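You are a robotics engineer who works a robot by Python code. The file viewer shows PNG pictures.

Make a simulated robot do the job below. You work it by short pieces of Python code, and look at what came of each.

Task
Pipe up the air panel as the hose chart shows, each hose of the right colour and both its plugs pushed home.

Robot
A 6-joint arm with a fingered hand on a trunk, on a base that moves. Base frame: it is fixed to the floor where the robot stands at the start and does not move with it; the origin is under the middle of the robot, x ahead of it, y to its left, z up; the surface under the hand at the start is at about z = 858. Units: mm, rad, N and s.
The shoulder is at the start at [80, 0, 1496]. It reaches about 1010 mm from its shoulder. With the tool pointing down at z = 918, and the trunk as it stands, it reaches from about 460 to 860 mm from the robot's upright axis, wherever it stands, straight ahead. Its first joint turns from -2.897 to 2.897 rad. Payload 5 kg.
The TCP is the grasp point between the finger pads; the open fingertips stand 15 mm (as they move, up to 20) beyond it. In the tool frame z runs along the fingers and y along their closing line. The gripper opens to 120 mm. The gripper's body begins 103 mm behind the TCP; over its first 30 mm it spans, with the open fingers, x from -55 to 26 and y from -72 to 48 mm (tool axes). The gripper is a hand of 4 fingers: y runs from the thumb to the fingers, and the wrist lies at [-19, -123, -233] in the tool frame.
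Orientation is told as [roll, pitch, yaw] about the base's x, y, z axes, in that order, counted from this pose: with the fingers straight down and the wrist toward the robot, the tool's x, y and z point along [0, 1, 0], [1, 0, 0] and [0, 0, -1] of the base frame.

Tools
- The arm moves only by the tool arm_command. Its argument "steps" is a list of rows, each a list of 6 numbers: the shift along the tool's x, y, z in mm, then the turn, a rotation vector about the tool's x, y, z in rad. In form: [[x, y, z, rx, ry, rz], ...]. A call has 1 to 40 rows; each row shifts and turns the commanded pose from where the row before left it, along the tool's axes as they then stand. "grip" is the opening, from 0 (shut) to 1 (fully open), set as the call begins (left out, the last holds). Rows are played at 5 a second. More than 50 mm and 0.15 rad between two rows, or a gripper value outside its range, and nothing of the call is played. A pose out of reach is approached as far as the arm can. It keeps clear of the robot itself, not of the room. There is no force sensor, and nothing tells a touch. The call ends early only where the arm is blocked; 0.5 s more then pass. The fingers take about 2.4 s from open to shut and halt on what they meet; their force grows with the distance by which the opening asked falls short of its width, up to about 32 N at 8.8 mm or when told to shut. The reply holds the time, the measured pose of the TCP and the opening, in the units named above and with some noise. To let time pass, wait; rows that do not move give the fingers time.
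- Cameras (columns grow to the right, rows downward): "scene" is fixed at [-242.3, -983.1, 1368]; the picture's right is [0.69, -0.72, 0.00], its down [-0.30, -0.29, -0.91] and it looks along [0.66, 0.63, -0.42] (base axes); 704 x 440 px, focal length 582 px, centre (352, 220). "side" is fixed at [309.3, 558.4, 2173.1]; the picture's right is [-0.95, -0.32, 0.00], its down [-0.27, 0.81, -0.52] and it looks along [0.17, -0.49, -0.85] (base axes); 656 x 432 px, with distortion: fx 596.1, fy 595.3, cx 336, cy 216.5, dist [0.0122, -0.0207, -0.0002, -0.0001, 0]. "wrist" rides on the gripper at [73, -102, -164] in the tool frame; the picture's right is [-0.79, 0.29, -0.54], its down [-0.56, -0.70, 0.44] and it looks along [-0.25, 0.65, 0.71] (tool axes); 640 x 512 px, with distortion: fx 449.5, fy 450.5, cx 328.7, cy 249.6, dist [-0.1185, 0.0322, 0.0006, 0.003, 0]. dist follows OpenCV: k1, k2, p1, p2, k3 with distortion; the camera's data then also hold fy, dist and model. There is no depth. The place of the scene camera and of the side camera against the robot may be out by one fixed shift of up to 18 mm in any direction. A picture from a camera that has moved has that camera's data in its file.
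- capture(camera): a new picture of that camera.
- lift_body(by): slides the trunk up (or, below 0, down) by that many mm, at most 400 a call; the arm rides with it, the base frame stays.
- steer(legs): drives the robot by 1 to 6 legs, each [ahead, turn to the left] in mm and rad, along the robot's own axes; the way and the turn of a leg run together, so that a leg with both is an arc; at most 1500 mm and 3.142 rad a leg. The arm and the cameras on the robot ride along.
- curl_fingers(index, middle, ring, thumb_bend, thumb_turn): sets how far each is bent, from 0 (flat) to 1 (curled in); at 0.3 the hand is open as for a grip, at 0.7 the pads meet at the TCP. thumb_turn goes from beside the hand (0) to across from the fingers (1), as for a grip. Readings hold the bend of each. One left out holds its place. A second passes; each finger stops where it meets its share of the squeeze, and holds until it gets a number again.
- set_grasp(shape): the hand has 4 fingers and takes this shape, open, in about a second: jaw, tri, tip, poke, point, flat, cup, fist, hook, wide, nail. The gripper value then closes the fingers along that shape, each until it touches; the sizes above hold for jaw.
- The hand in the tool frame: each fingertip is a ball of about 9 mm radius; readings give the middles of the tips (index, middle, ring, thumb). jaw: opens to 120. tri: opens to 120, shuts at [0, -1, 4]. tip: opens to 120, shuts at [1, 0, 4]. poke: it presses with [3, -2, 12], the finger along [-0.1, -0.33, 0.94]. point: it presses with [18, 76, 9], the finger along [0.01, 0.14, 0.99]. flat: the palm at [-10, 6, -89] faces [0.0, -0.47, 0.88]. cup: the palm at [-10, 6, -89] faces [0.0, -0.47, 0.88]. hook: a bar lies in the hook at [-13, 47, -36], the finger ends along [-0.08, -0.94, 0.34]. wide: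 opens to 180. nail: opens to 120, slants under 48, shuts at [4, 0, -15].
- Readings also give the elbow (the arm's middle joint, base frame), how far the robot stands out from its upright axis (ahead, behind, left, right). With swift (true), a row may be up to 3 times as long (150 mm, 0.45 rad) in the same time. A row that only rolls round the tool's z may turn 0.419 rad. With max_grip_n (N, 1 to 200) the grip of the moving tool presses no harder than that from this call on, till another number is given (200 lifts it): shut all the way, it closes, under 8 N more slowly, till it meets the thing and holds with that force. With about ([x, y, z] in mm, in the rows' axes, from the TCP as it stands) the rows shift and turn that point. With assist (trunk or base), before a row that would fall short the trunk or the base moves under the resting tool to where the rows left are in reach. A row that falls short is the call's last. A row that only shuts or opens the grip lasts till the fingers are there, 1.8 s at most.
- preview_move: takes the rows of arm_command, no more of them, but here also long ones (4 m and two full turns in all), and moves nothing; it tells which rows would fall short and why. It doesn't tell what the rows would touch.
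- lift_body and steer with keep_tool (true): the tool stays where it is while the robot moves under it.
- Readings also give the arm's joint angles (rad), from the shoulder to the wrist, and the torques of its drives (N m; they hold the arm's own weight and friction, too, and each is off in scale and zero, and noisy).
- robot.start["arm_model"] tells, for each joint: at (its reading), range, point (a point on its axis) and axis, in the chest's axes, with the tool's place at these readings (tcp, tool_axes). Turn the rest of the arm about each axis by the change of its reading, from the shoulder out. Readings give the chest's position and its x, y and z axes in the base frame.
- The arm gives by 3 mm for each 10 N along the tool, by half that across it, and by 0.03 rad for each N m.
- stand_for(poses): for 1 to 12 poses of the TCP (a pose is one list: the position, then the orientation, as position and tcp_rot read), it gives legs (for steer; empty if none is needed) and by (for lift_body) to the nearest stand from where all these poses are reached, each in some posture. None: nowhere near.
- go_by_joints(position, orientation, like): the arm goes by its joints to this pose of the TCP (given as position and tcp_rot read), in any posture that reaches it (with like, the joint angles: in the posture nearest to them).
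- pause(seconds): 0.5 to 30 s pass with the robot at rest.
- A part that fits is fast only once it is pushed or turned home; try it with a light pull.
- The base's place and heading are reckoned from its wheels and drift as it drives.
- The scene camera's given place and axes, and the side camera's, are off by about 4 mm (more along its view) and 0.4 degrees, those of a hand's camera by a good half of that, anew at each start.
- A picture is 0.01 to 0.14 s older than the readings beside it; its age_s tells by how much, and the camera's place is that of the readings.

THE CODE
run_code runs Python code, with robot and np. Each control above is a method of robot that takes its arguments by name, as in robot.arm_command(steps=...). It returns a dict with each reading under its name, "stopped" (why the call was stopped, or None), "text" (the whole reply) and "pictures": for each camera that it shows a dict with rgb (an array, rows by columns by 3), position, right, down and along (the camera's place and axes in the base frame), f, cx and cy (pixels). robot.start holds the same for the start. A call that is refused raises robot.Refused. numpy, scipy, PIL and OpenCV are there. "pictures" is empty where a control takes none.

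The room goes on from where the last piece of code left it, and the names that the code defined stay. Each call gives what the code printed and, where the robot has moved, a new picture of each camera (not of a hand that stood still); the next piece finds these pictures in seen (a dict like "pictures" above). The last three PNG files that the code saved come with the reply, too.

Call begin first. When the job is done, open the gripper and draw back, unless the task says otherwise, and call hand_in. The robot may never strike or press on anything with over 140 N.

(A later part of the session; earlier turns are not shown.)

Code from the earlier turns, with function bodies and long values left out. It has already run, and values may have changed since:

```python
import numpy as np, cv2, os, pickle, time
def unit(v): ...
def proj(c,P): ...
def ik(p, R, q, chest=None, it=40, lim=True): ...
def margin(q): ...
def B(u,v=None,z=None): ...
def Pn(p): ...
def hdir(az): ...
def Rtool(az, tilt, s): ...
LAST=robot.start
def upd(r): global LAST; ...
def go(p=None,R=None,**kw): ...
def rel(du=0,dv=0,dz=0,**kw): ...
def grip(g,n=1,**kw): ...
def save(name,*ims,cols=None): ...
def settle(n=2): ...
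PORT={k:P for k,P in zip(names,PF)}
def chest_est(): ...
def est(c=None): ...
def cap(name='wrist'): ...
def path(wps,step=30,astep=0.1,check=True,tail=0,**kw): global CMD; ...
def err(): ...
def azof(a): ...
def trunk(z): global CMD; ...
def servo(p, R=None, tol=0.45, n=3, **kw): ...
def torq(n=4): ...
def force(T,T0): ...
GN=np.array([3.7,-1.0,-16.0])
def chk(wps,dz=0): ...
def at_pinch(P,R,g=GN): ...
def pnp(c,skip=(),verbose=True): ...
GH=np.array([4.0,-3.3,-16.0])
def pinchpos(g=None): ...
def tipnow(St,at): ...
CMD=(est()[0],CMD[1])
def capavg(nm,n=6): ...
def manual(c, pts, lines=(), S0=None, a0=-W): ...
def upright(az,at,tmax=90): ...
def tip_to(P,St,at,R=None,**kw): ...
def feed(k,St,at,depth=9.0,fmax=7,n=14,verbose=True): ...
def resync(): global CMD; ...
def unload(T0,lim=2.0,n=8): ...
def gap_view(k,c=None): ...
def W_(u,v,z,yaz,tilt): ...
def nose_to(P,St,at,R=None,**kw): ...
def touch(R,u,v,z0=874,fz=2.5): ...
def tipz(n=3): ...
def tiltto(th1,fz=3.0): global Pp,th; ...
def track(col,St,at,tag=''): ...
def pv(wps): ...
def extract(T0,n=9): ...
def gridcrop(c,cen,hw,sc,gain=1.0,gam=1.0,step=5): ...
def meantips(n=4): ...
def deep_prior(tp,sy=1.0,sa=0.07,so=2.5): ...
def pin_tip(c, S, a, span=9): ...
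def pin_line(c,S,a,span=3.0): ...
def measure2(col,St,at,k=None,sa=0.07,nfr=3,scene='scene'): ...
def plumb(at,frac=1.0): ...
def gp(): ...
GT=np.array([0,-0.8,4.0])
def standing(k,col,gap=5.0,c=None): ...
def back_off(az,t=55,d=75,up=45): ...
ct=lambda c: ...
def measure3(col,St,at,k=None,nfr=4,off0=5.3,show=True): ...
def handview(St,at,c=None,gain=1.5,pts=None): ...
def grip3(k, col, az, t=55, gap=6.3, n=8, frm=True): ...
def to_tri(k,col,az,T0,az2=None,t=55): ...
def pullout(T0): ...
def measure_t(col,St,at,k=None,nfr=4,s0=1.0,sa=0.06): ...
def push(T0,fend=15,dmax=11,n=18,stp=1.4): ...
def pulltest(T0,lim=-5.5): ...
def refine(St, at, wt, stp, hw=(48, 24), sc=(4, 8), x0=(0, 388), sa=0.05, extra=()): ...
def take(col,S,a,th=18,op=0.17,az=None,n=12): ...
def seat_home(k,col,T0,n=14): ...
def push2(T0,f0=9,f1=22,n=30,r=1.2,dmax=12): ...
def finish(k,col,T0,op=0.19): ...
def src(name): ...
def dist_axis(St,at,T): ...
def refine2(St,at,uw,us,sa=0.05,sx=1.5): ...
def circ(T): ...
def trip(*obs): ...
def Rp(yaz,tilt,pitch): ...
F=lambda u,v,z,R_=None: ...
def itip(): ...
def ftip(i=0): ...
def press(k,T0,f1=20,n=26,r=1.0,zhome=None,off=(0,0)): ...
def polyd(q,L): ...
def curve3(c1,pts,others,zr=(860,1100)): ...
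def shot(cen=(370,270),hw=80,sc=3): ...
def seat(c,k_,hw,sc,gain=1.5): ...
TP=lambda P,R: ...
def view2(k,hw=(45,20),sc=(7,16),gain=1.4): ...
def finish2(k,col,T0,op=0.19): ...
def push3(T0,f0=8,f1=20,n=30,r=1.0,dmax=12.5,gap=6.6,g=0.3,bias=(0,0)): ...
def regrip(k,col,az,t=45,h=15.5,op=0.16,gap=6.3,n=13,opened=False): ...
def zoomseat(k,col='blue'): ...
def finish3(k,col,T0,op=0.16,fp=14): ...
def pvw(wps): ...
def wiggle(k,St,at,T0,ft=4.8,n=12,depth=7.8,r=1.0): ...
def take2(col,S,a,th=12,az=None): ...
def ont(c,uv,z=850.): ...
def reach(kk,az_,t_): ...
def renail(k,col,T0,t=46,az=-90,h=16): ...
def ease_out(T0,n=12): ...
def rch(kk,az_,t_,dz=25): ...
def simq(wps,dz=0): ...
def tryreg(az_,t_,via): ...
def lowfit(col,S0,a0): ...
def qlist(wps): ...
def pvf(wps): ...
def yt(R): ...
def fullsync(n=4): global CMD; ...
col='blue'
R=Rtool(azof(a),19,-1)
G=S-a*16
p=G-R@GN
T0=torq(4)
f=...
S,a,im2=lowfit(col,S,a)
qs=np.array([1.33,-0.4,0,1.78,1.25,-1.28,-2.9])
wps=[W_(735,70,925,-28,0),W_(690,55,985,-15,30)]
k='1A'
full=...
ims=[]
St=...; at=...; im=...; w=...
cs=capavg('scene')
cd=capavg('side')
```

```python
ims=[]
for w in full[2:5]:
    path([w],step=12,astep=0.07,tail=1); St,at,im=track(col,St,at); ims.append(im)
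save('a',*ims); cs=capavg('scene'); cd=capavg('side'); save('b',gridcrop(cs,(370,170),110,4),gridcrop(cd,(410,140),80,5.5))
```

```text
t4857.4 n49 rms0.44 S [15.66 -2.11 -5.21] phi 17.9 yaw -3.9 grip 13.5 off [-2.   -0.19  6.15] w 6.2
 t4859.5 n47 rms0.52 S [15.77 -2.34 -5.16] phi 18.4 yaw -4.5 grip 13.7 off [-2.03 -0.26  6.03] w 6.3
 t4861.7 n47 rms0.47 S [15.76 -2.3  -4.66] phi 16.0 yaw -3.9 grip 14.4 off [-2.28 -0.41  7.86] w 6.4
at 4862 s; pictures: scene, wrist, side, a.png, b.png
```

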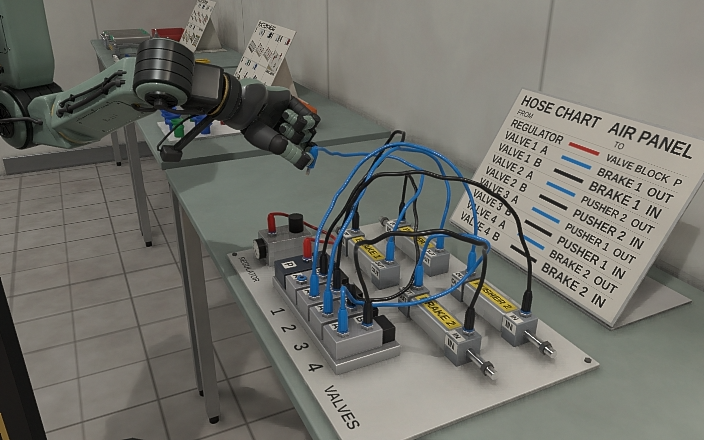

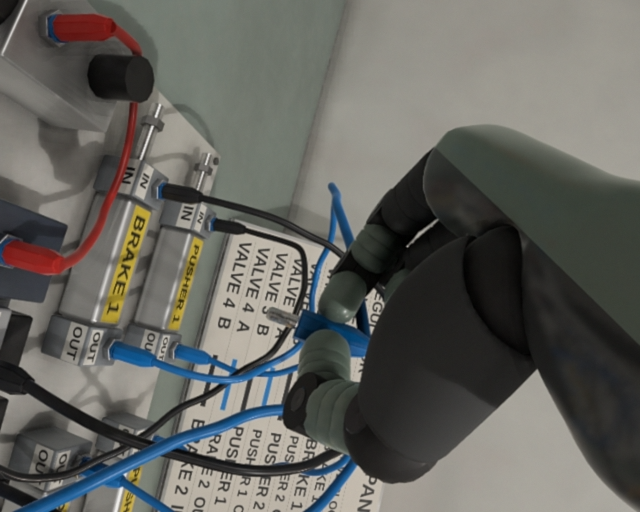

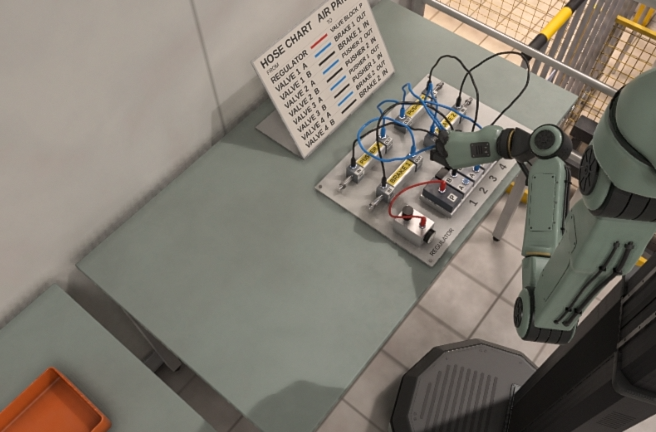

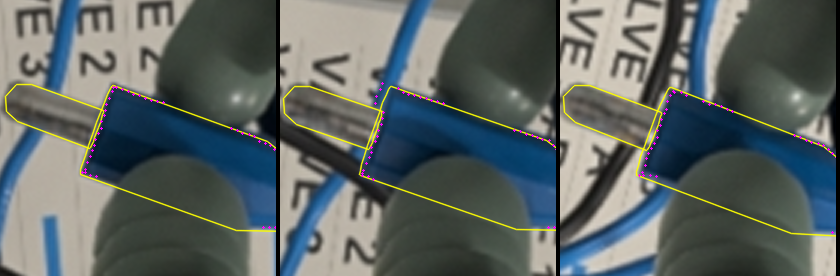

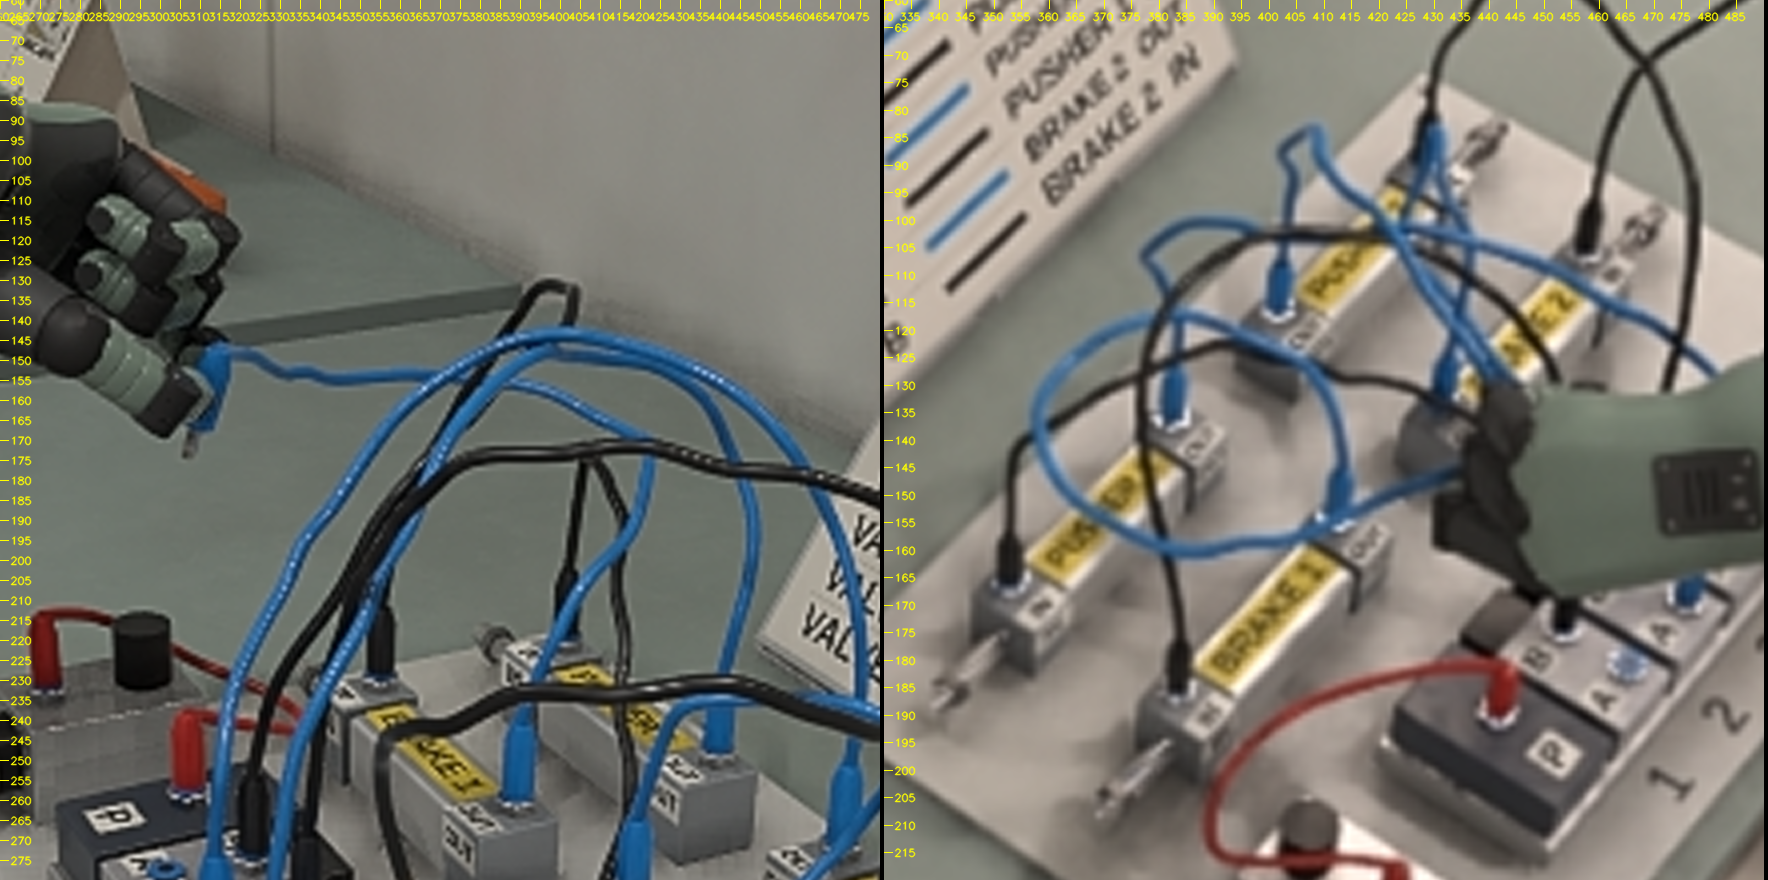

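```python
az=-35
w=[W_(400,-250,1035,55,64)]; print(pvf(w)); path(w,step=10,astep=0.06,tail=1); St,at,im=track(col,St,at); ims=[im]
trunk(1410); print(chest_est(),yt(CMD[1]))
R=upright(az,at,79); wps=[TP(PORT[k]+[0,0,75],R),TP(PORT[k]+[0,0,45],R),TP(PORT[k]+[0,0,-11],R)]
print(simq(wps),pvf(wps)); path(wps[:2],step=8,astep=0.06,tail=2); St,at,im=track(col,St,at); ims.append(im)
cs=capavg('scene'); save('a',*ims,gridcrop(cs,(305,245),45,6))
```

```text
ok
 t4863.7 n50 rms0.50 S [14.88 -1.67 -4.06] phi 18.6 yaw -1.4 grip 14.0 off [-2.68 -0.42  7.93] w 6.4
[   0.     0.  1411.7] (np.float64(54.9), np.float64(63.9), np.float64(0.1))
0/0.28/0.12 ok
 t4869.1 n49 rms0.58 S [14.94 -1.92 -4.41] phi 18.4 yaw -1.3 grip 13.8 off [-2.54 -0.39  7.6 ] w 6.4
at 4869 s; pictures: scene, wrist, side, a.png
```

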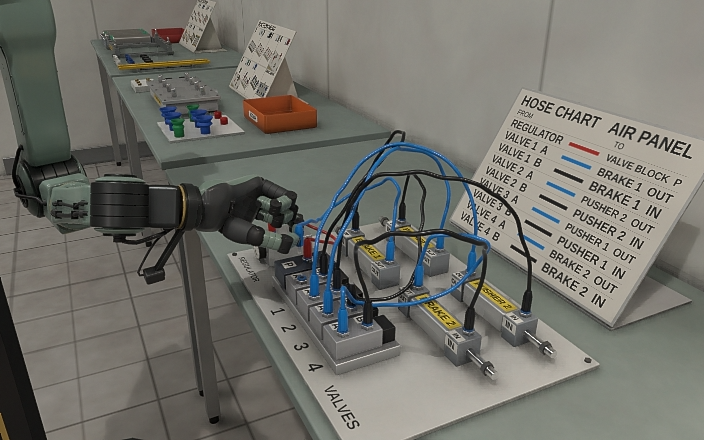

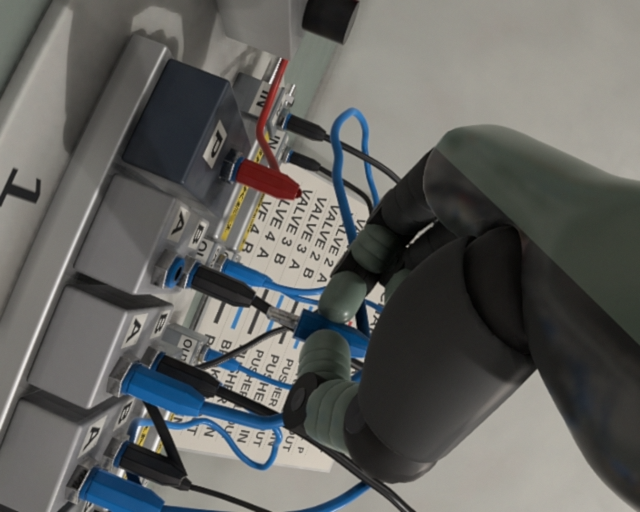

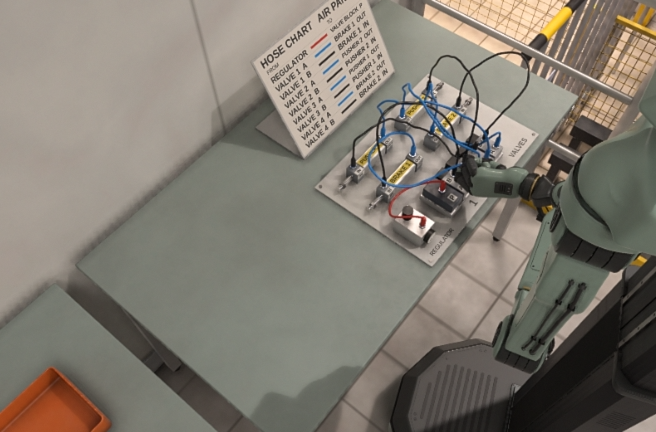

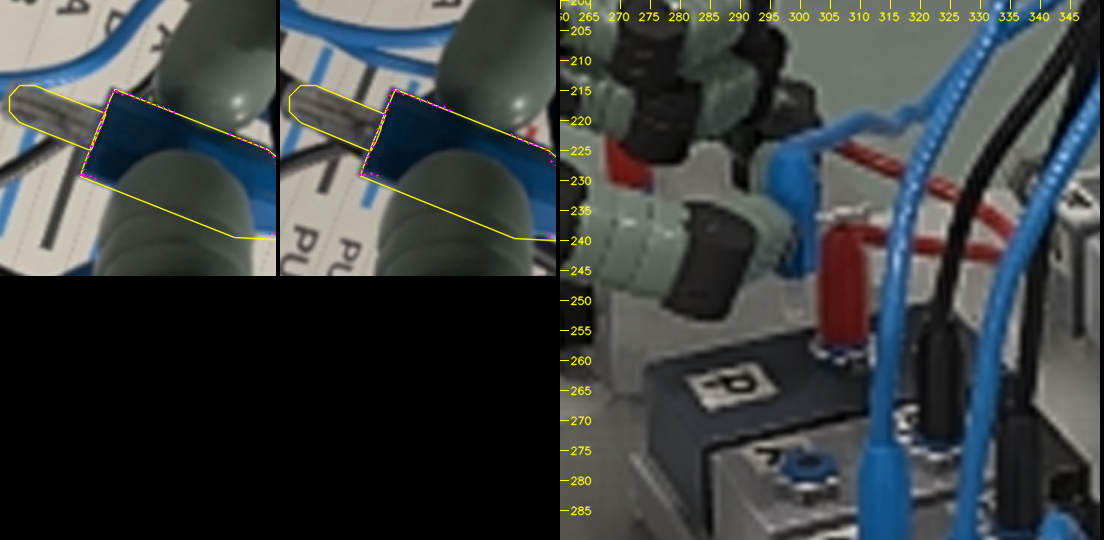

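```python
T0=torq(3)
tip_to(PORT[k]+[0,0,28],St,at,step=6,tail=1); print(force(torq(2),T0))
tip_to(PORT[k]+[0,0,14],St,at,step=6,tail=3); print(force(torq(2),T0))
cw=cap(); cs=capavg('scene'); p=est()[0]
print(Pn(tipnow(St,at)-PORT[k]), 'cam z',cw['position'][2])
ps=proj(cs,tipnow(St,at))[0]; print(ps,proj(cs,PORT[k]))
save('a',gridcrop(cw,(285,322),50,8),gridcrop(cs,tuple(np.round(ps-[0,6]).astype(int)),22,18))
```

```text
[-1.15 -0.51  0.44]
[ 1.24 -0.97  0.12]
[-0.17  0.96 13.12] cam z 935.5148938296178
[300.79 269.3 ] [[301.38 276.94]]
at 4874 s; pictures: scene, wrist, side, a.png
```

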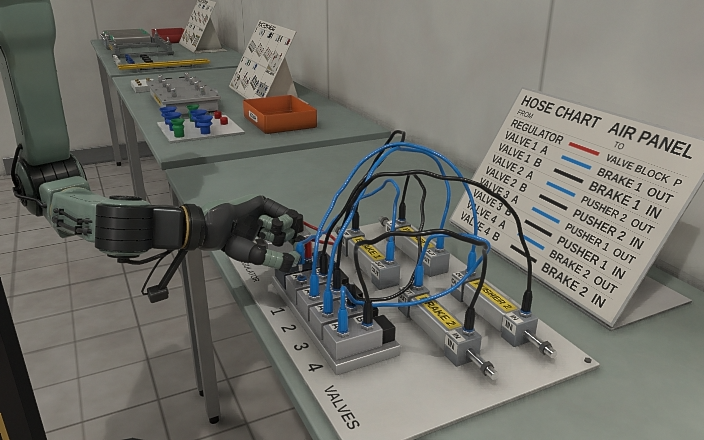

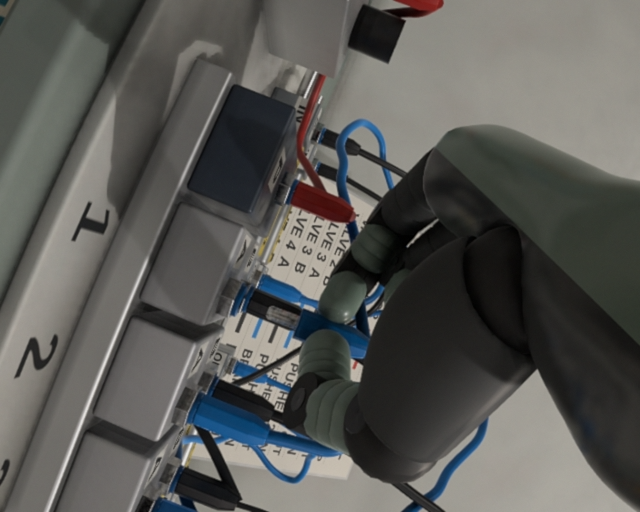

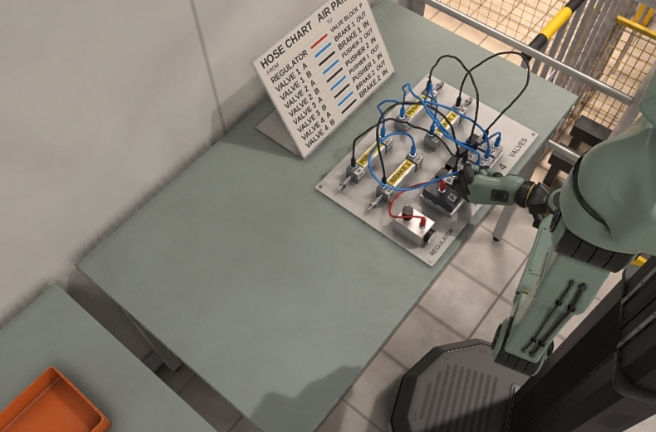

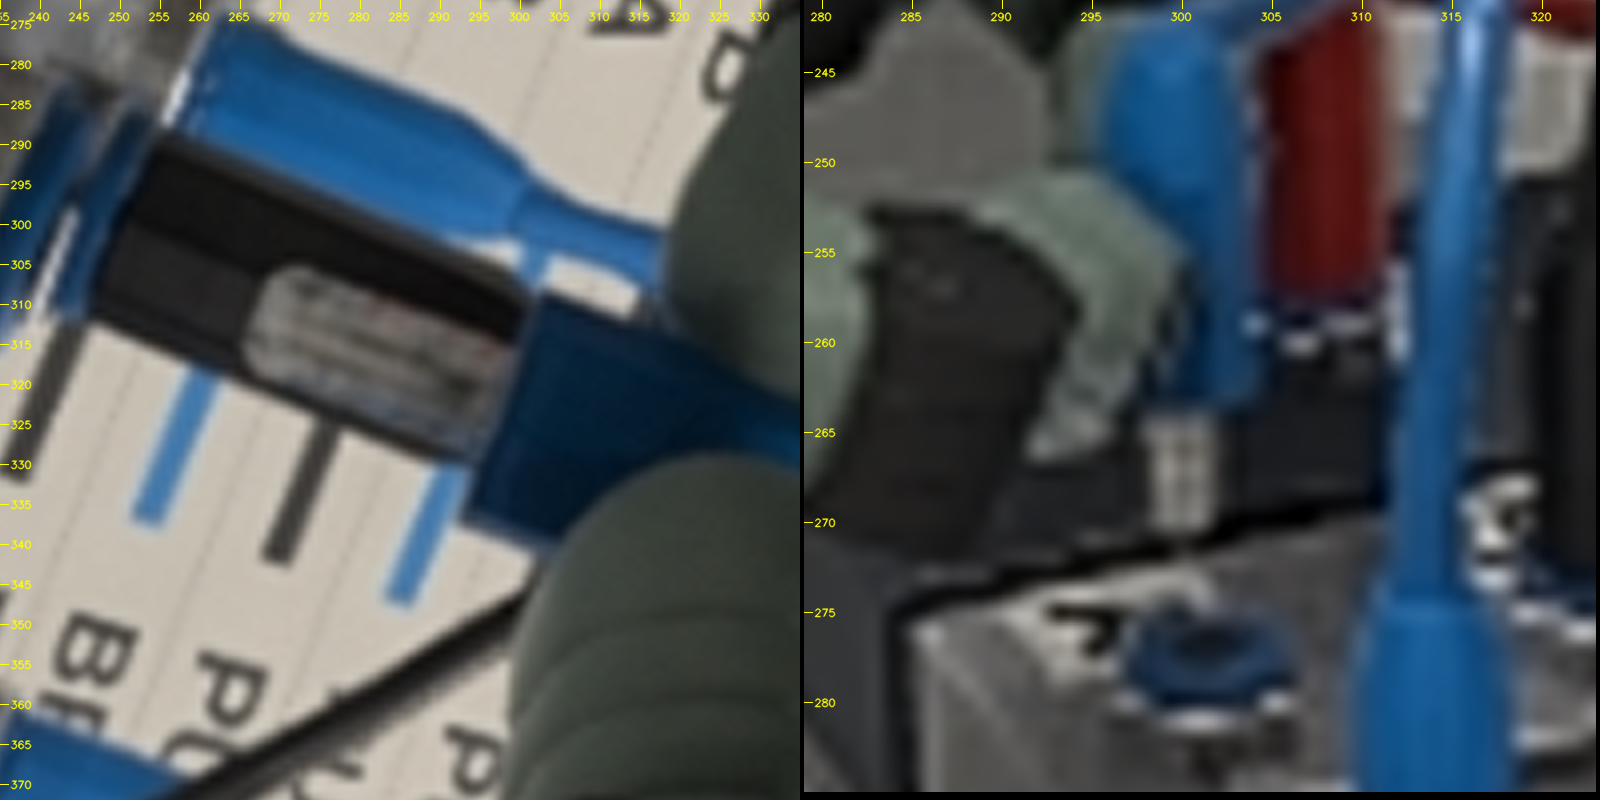

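```python
cwp=pnp(cw)
St,at,S,a=manual(cwp,[(cwp,15.2,(266.3,311.5)),(cs,15.2,(300.1,270.6)),(cwp,0,(297.7,323)),(cs,0,(300.2,262.6))],[(cs,(299.4,246))],S0=p)
print(Pn(a),Pn(tipnow(St,at)-PORT[k]))
tip_to(PORT[k]+[0,0,4],St,at,plumb(at,.7),step=5,astep=0.04,tail=2,check=False)
r=view2(k); save('a',*r) if isinstance(r,(list,tuple)) else save('a',r)
```

```text
pnp: none
res [-0.9 -0.3  0.2 -0.1  0.6  0.3 -0.2 -1.  -0. ]
manual S [15.31 -2.57 -5.14] phi 19.1 yaw -3.0 grip 14.0 off [-2.14 -0.98  6.01] w 6.4
[-0.01 -0.03 -1.  ] [-1.31  0.45 13.  ]
tip-port [-0.62 -0.24  3.98] axis [ 0.   -0.01 -1.  ]
at 4874 s; pictures: scene, wrist, side, a.png
```

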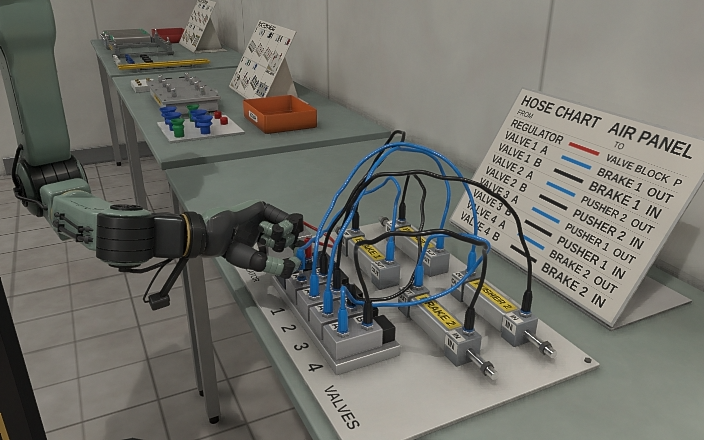

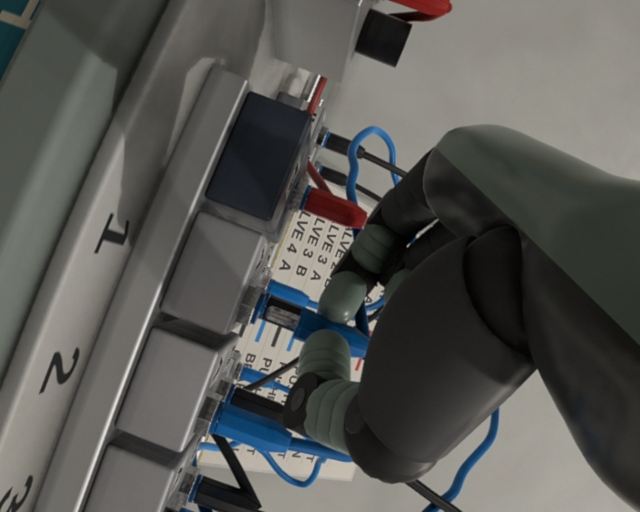

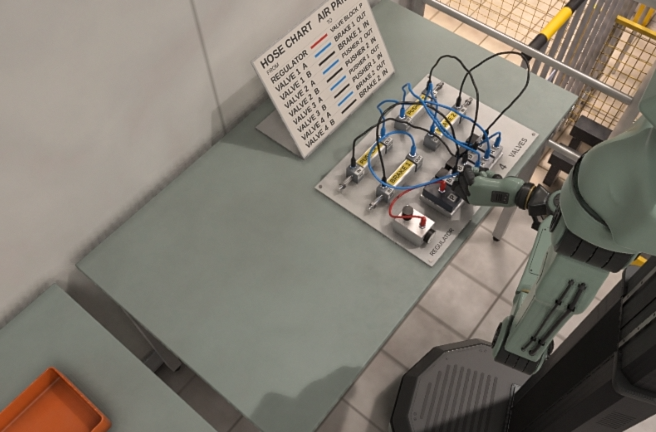

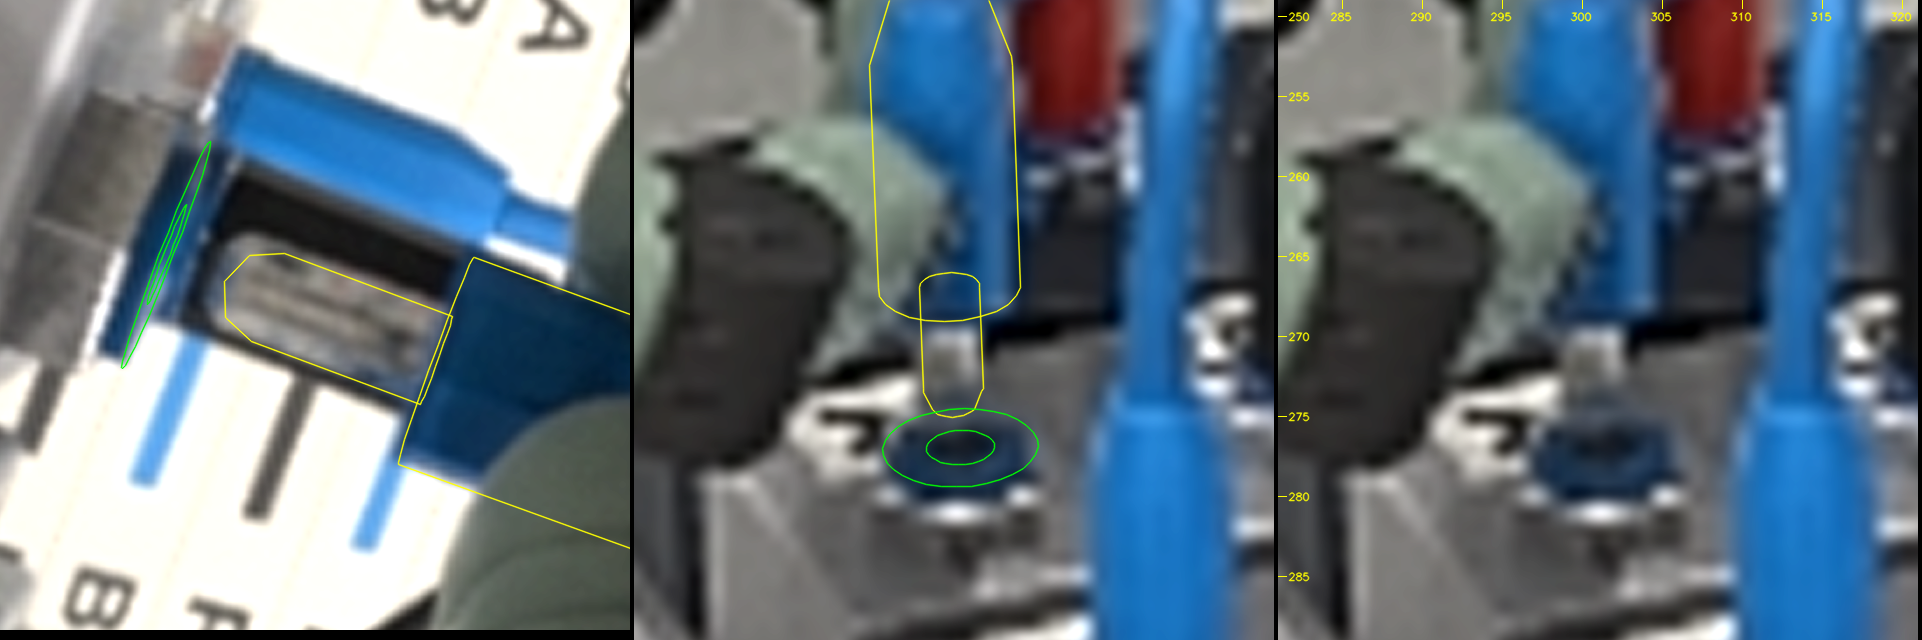

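```python
rel(du=0.5,dv=0.0,check=False)
z,f,T0=feed(k,St,at,depth=7.8,fmax=5.5)
if z>-6.8: wiggle(k,St,at,T0)
r=view2(k); save('a',*r) if isinstance(r,(list,tuple)) else save('a',r)
```

```text
feed z:F 3.1:-0.2 0.6:-0.7 -0.6:0.3 -1.5:1.7 -3.0:1.8 -4.5:3.0 -6.0:3.5 -6.9:3.3 -8.2:4.4 last F [ 2.91 -0.84  4.44] xy [ 0.   -0.35]
tip-port [-0.16 -0.24 -8.62] axis [-0.   -0.01 -1.  ]
at 4887 s; pictures: scene, wrist, side, a.png
```

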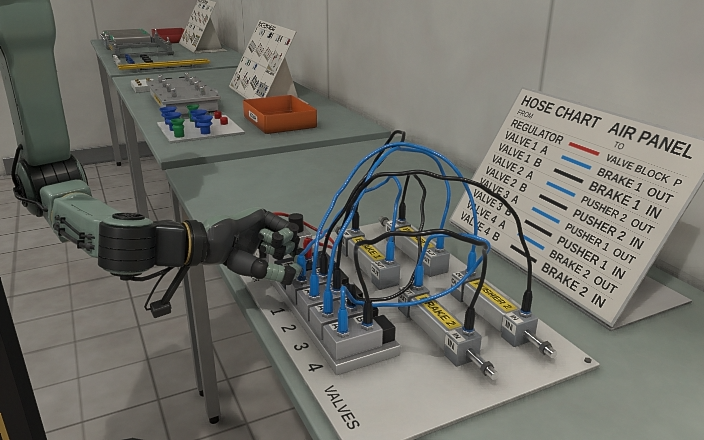

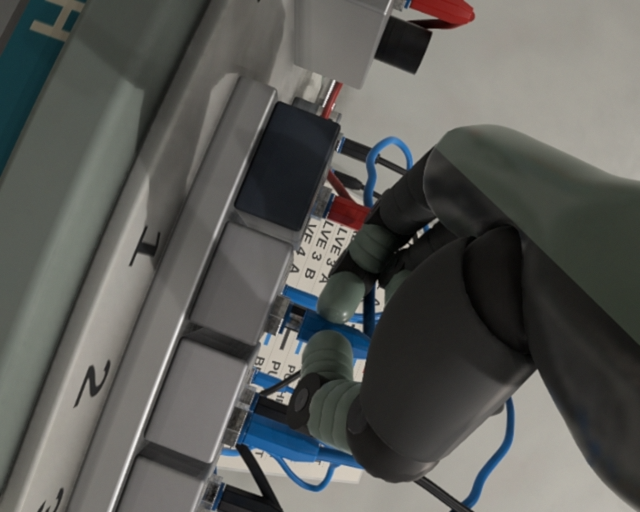

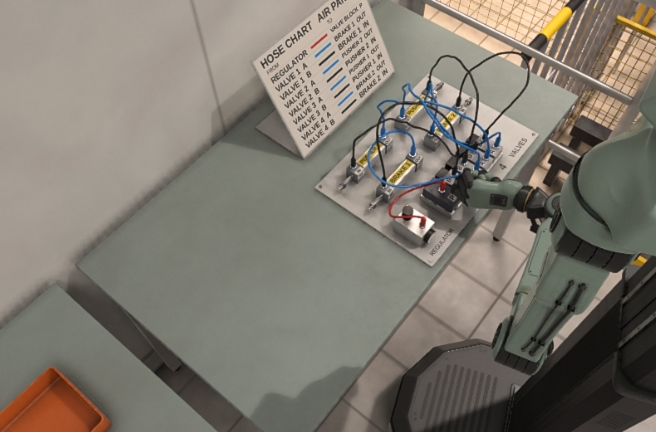

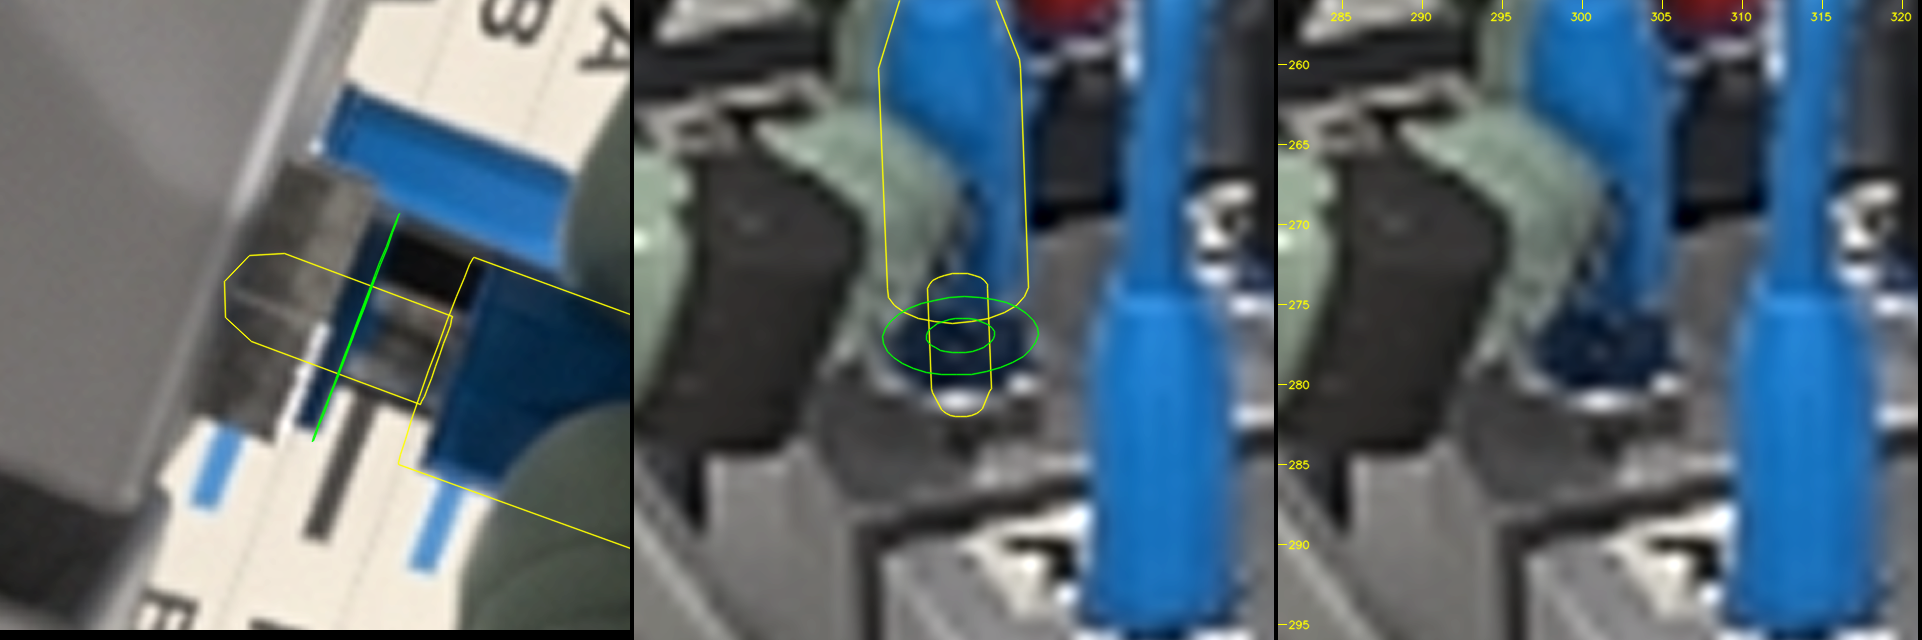

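```python
wiggle(k,St,at,T0,ft=5.5,n=6,depth=9.8)
unload(T0); grip(0.15,max_grip_n=200); settle(1); resync()
S,a,im0=standing(k,col,7.0)
P0=pinchpos(GH); P=PORT[k]+[0,0,22]; R=Rtool(az,43,1)
w1=[at_pinch(P0-hdir(az)*22,CMD[1],GH)]; w2=[at_pinch(P-hdir(az)*48+[0,0,45],Rtool(az,55,1),GH)]; w3=[(P-hdir(az)*35+[0,0,18]-R@GT,R)]
ww=w1+w2+w3+[(P-R@GT,R),(P-R@GT-[0,0,14],R)]; pv_=pvf(ww); print(simq(ww),pv_); assert pv_=='ok'
path(w1,step=6,tail=1); path(w2,step=10,astep=0.08,tail=1)
upd(robot.set_grasp(shape='tri')); grip(0.16,max_grip_n=200)
path(w3,step=10,astep=0.07,tail=2)
cs=capavg('scene'); save('a',im0,gridcrop(cs,(300,260),35,8))
```

```text
wiggle -8.2:5.4 -8.1:5.1 -8.4:5.5 -9.1:3.4 -8.8:6.0 -8.9:2.9 [ 1.  -0.5] 4.3
standing 1A gap 6.4 lean [-0.05  0.04] n 75 rms 0.59
0/0.20/0.16 ok
at 4905 s; pictures: scene, wrist, side, a.png
```

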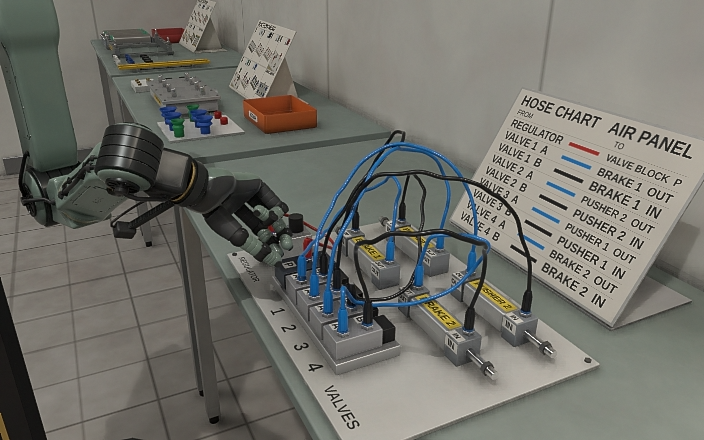

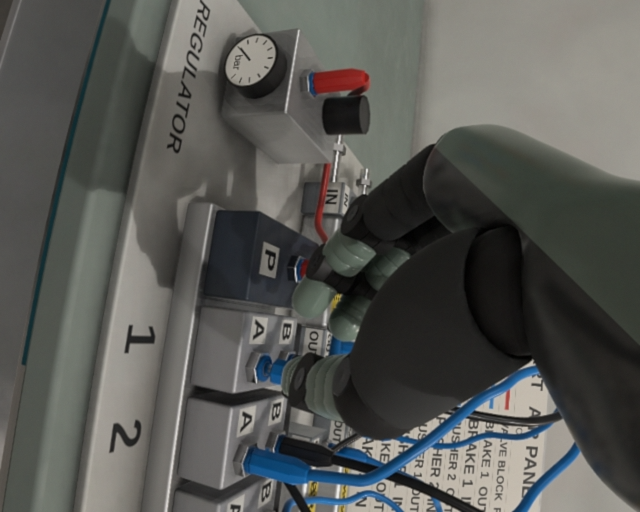

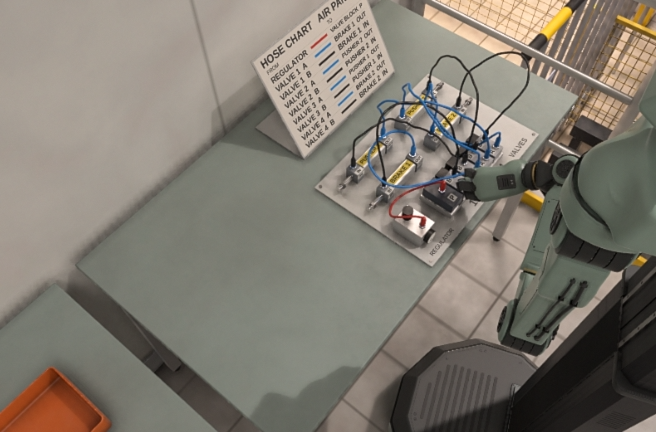

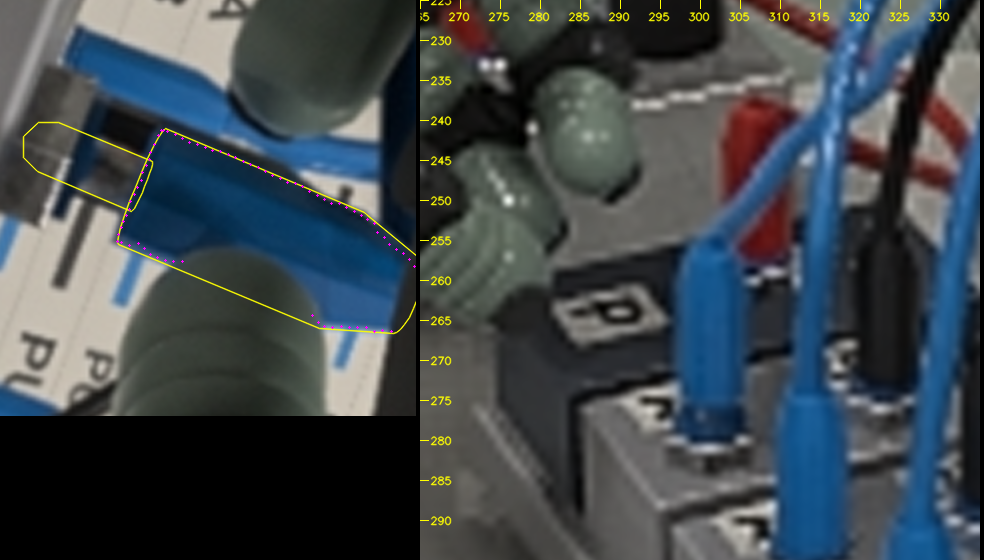

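```python
T0=torq(3); P=PORT[k]+[0,0,6.4+15.5]
path([(P-hdir(az)*14+[0,0,5]-R@GT,R)],step=5,tail=1); print(force(torq(2),T0))
path([(P-hdir(az)*1-R@GT,R)],step=3,tail=2); print(force(torq(2),T0))
S,a,im=standing(k,col,6.4); cs=capavg('scene'); save('a',im,gridcrop(cs,(305,262),35,8))
```

```text
[-0.2   0.04 -0.97]
[-0.98  1.09 -0.64]
standing 1A gap 7.0 lean [0.01 0.02] n 58 rms 0.6
at 4911 s; pictures: scene, wrist, side, a.png
```

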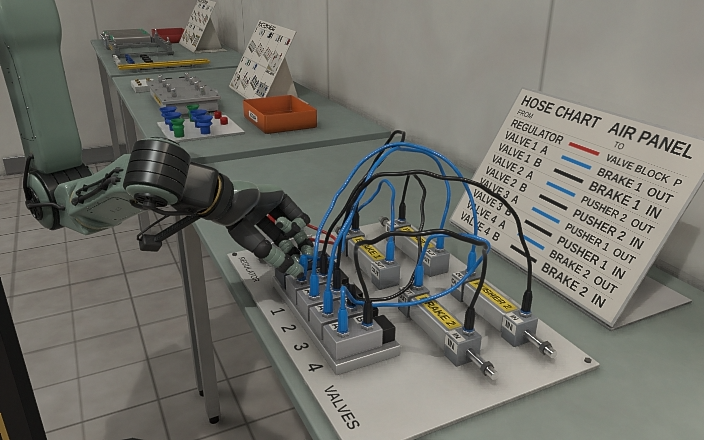

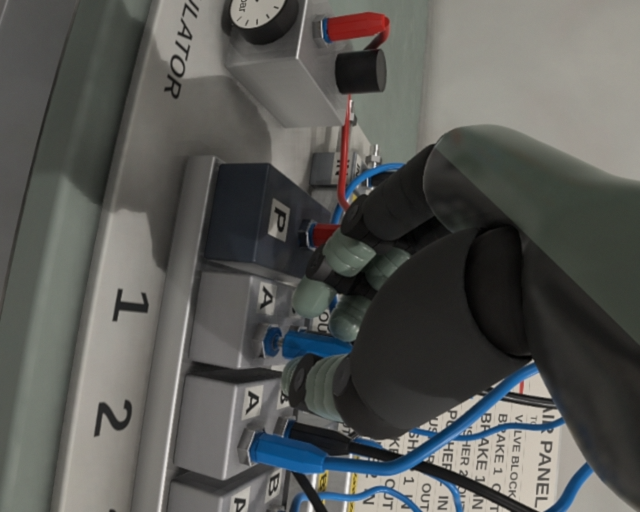

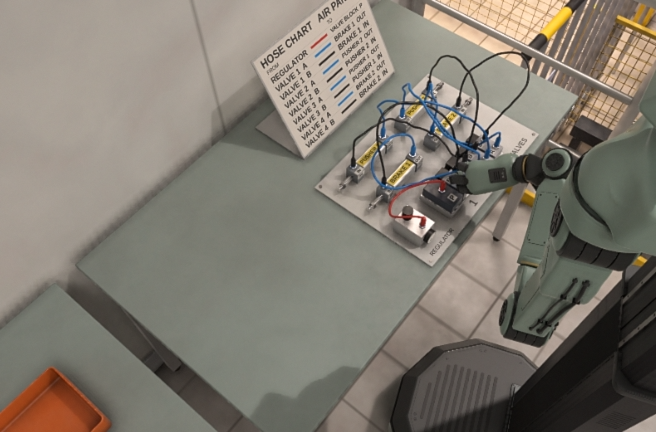

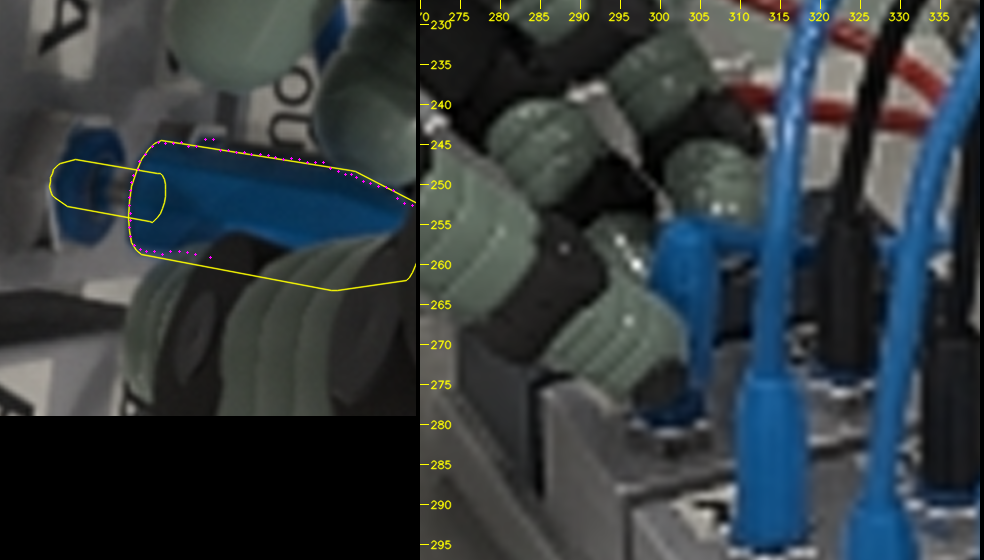

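```python
T0,ims=regrip(k,col,az,t=42,n=16,gap=6.6,h=15.0,opened=True); cs=capavg('scene'); save('a',*ims,gridcrop(cs,(305,262),26,8))
```

```text
sim err 0.0 margin 0.26 jump 0.02 [ 1.54 -0.04  2.09  0.94 -1.74 -2.08]
servo [0.83 0.16 0.38]
standing 1A gap 7.1 lean [0.   0.05] n 62 rms 0.57
regrip w 4.9 [[11.4, 6.7, 4.9], [-11.5, 11.7, 4.5], [-33.4, -5.5, -76.7], [-0.3, -14.6, 2.8]] [-2.62 -0.59 -1.19]
at 4919 s; pictures: scene, wrist, side, a.png
```

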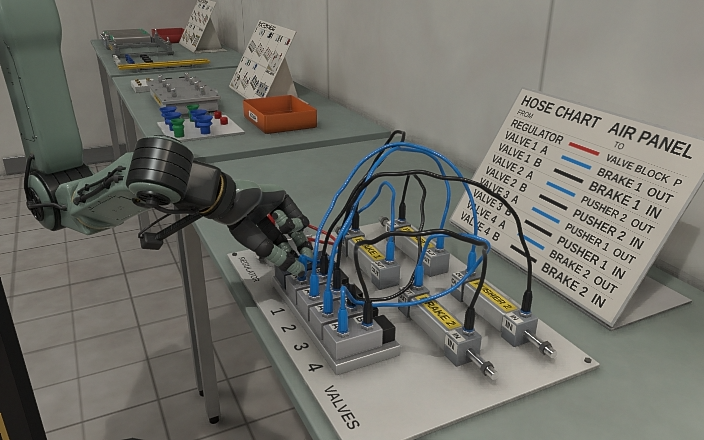

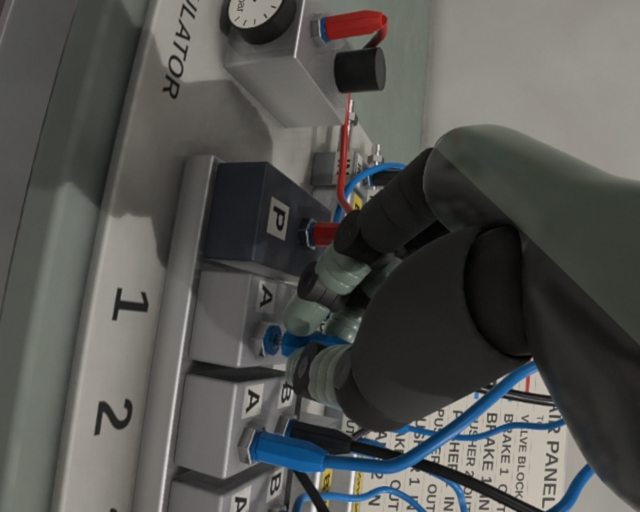

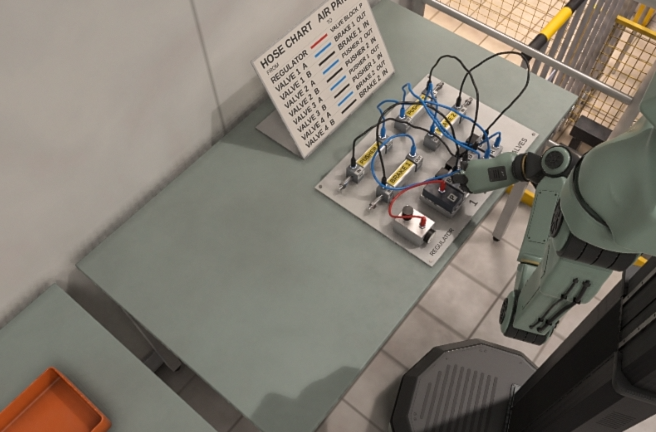

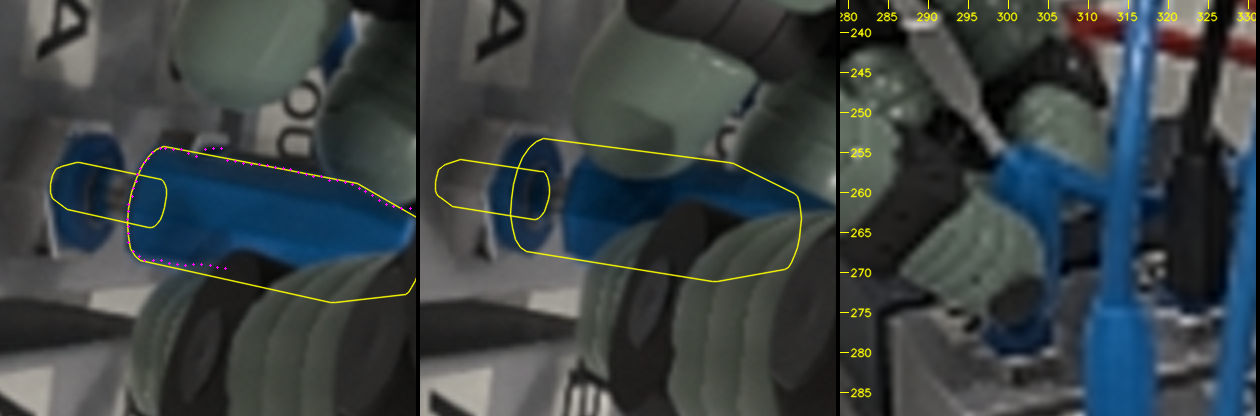

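```python
push3(T0,gap=8.2,dmax=12.5,lim=2.3,r=1.2,n=24)
save('a',zoomseat(k,col),gap_view(k))
```

```text
push travel:F -0.0:1.5(-3,-0) 0.7:5.5(-2,1) 2.1:5.1(-1,-0) 2.6:7.1(-0,-0) 3.0:6.6(0,0) 4.4:8.6(-2,2) 4.4:8.8(-2,-0) 4.3:8.6(-3,-2) 5.9:11.7(-1,-2) 5.6:9.1(-0,0) 6.4:13.7(-3,3) 6.4:14.1(-3,2) 6.8:13.9(-5,-1) 6.9:16.1(-4,-1) 7.4:14.9(-4,-1) 7.5:14.6(1,2) 7.5:17.9(-1,4) 7.7:17.7(-2,2) 8.7:19.1(-7,1) 8.5:19.3(-6,-1) 9.3:17.4(-2,-0) 9.2:20.9(-2,1) 9.3:20.1(-1,1) 9.3:20.1(-2,2) xy [-2.3  2.3]
at 4950 s; pictures: scene, wrist, side, a.png
```

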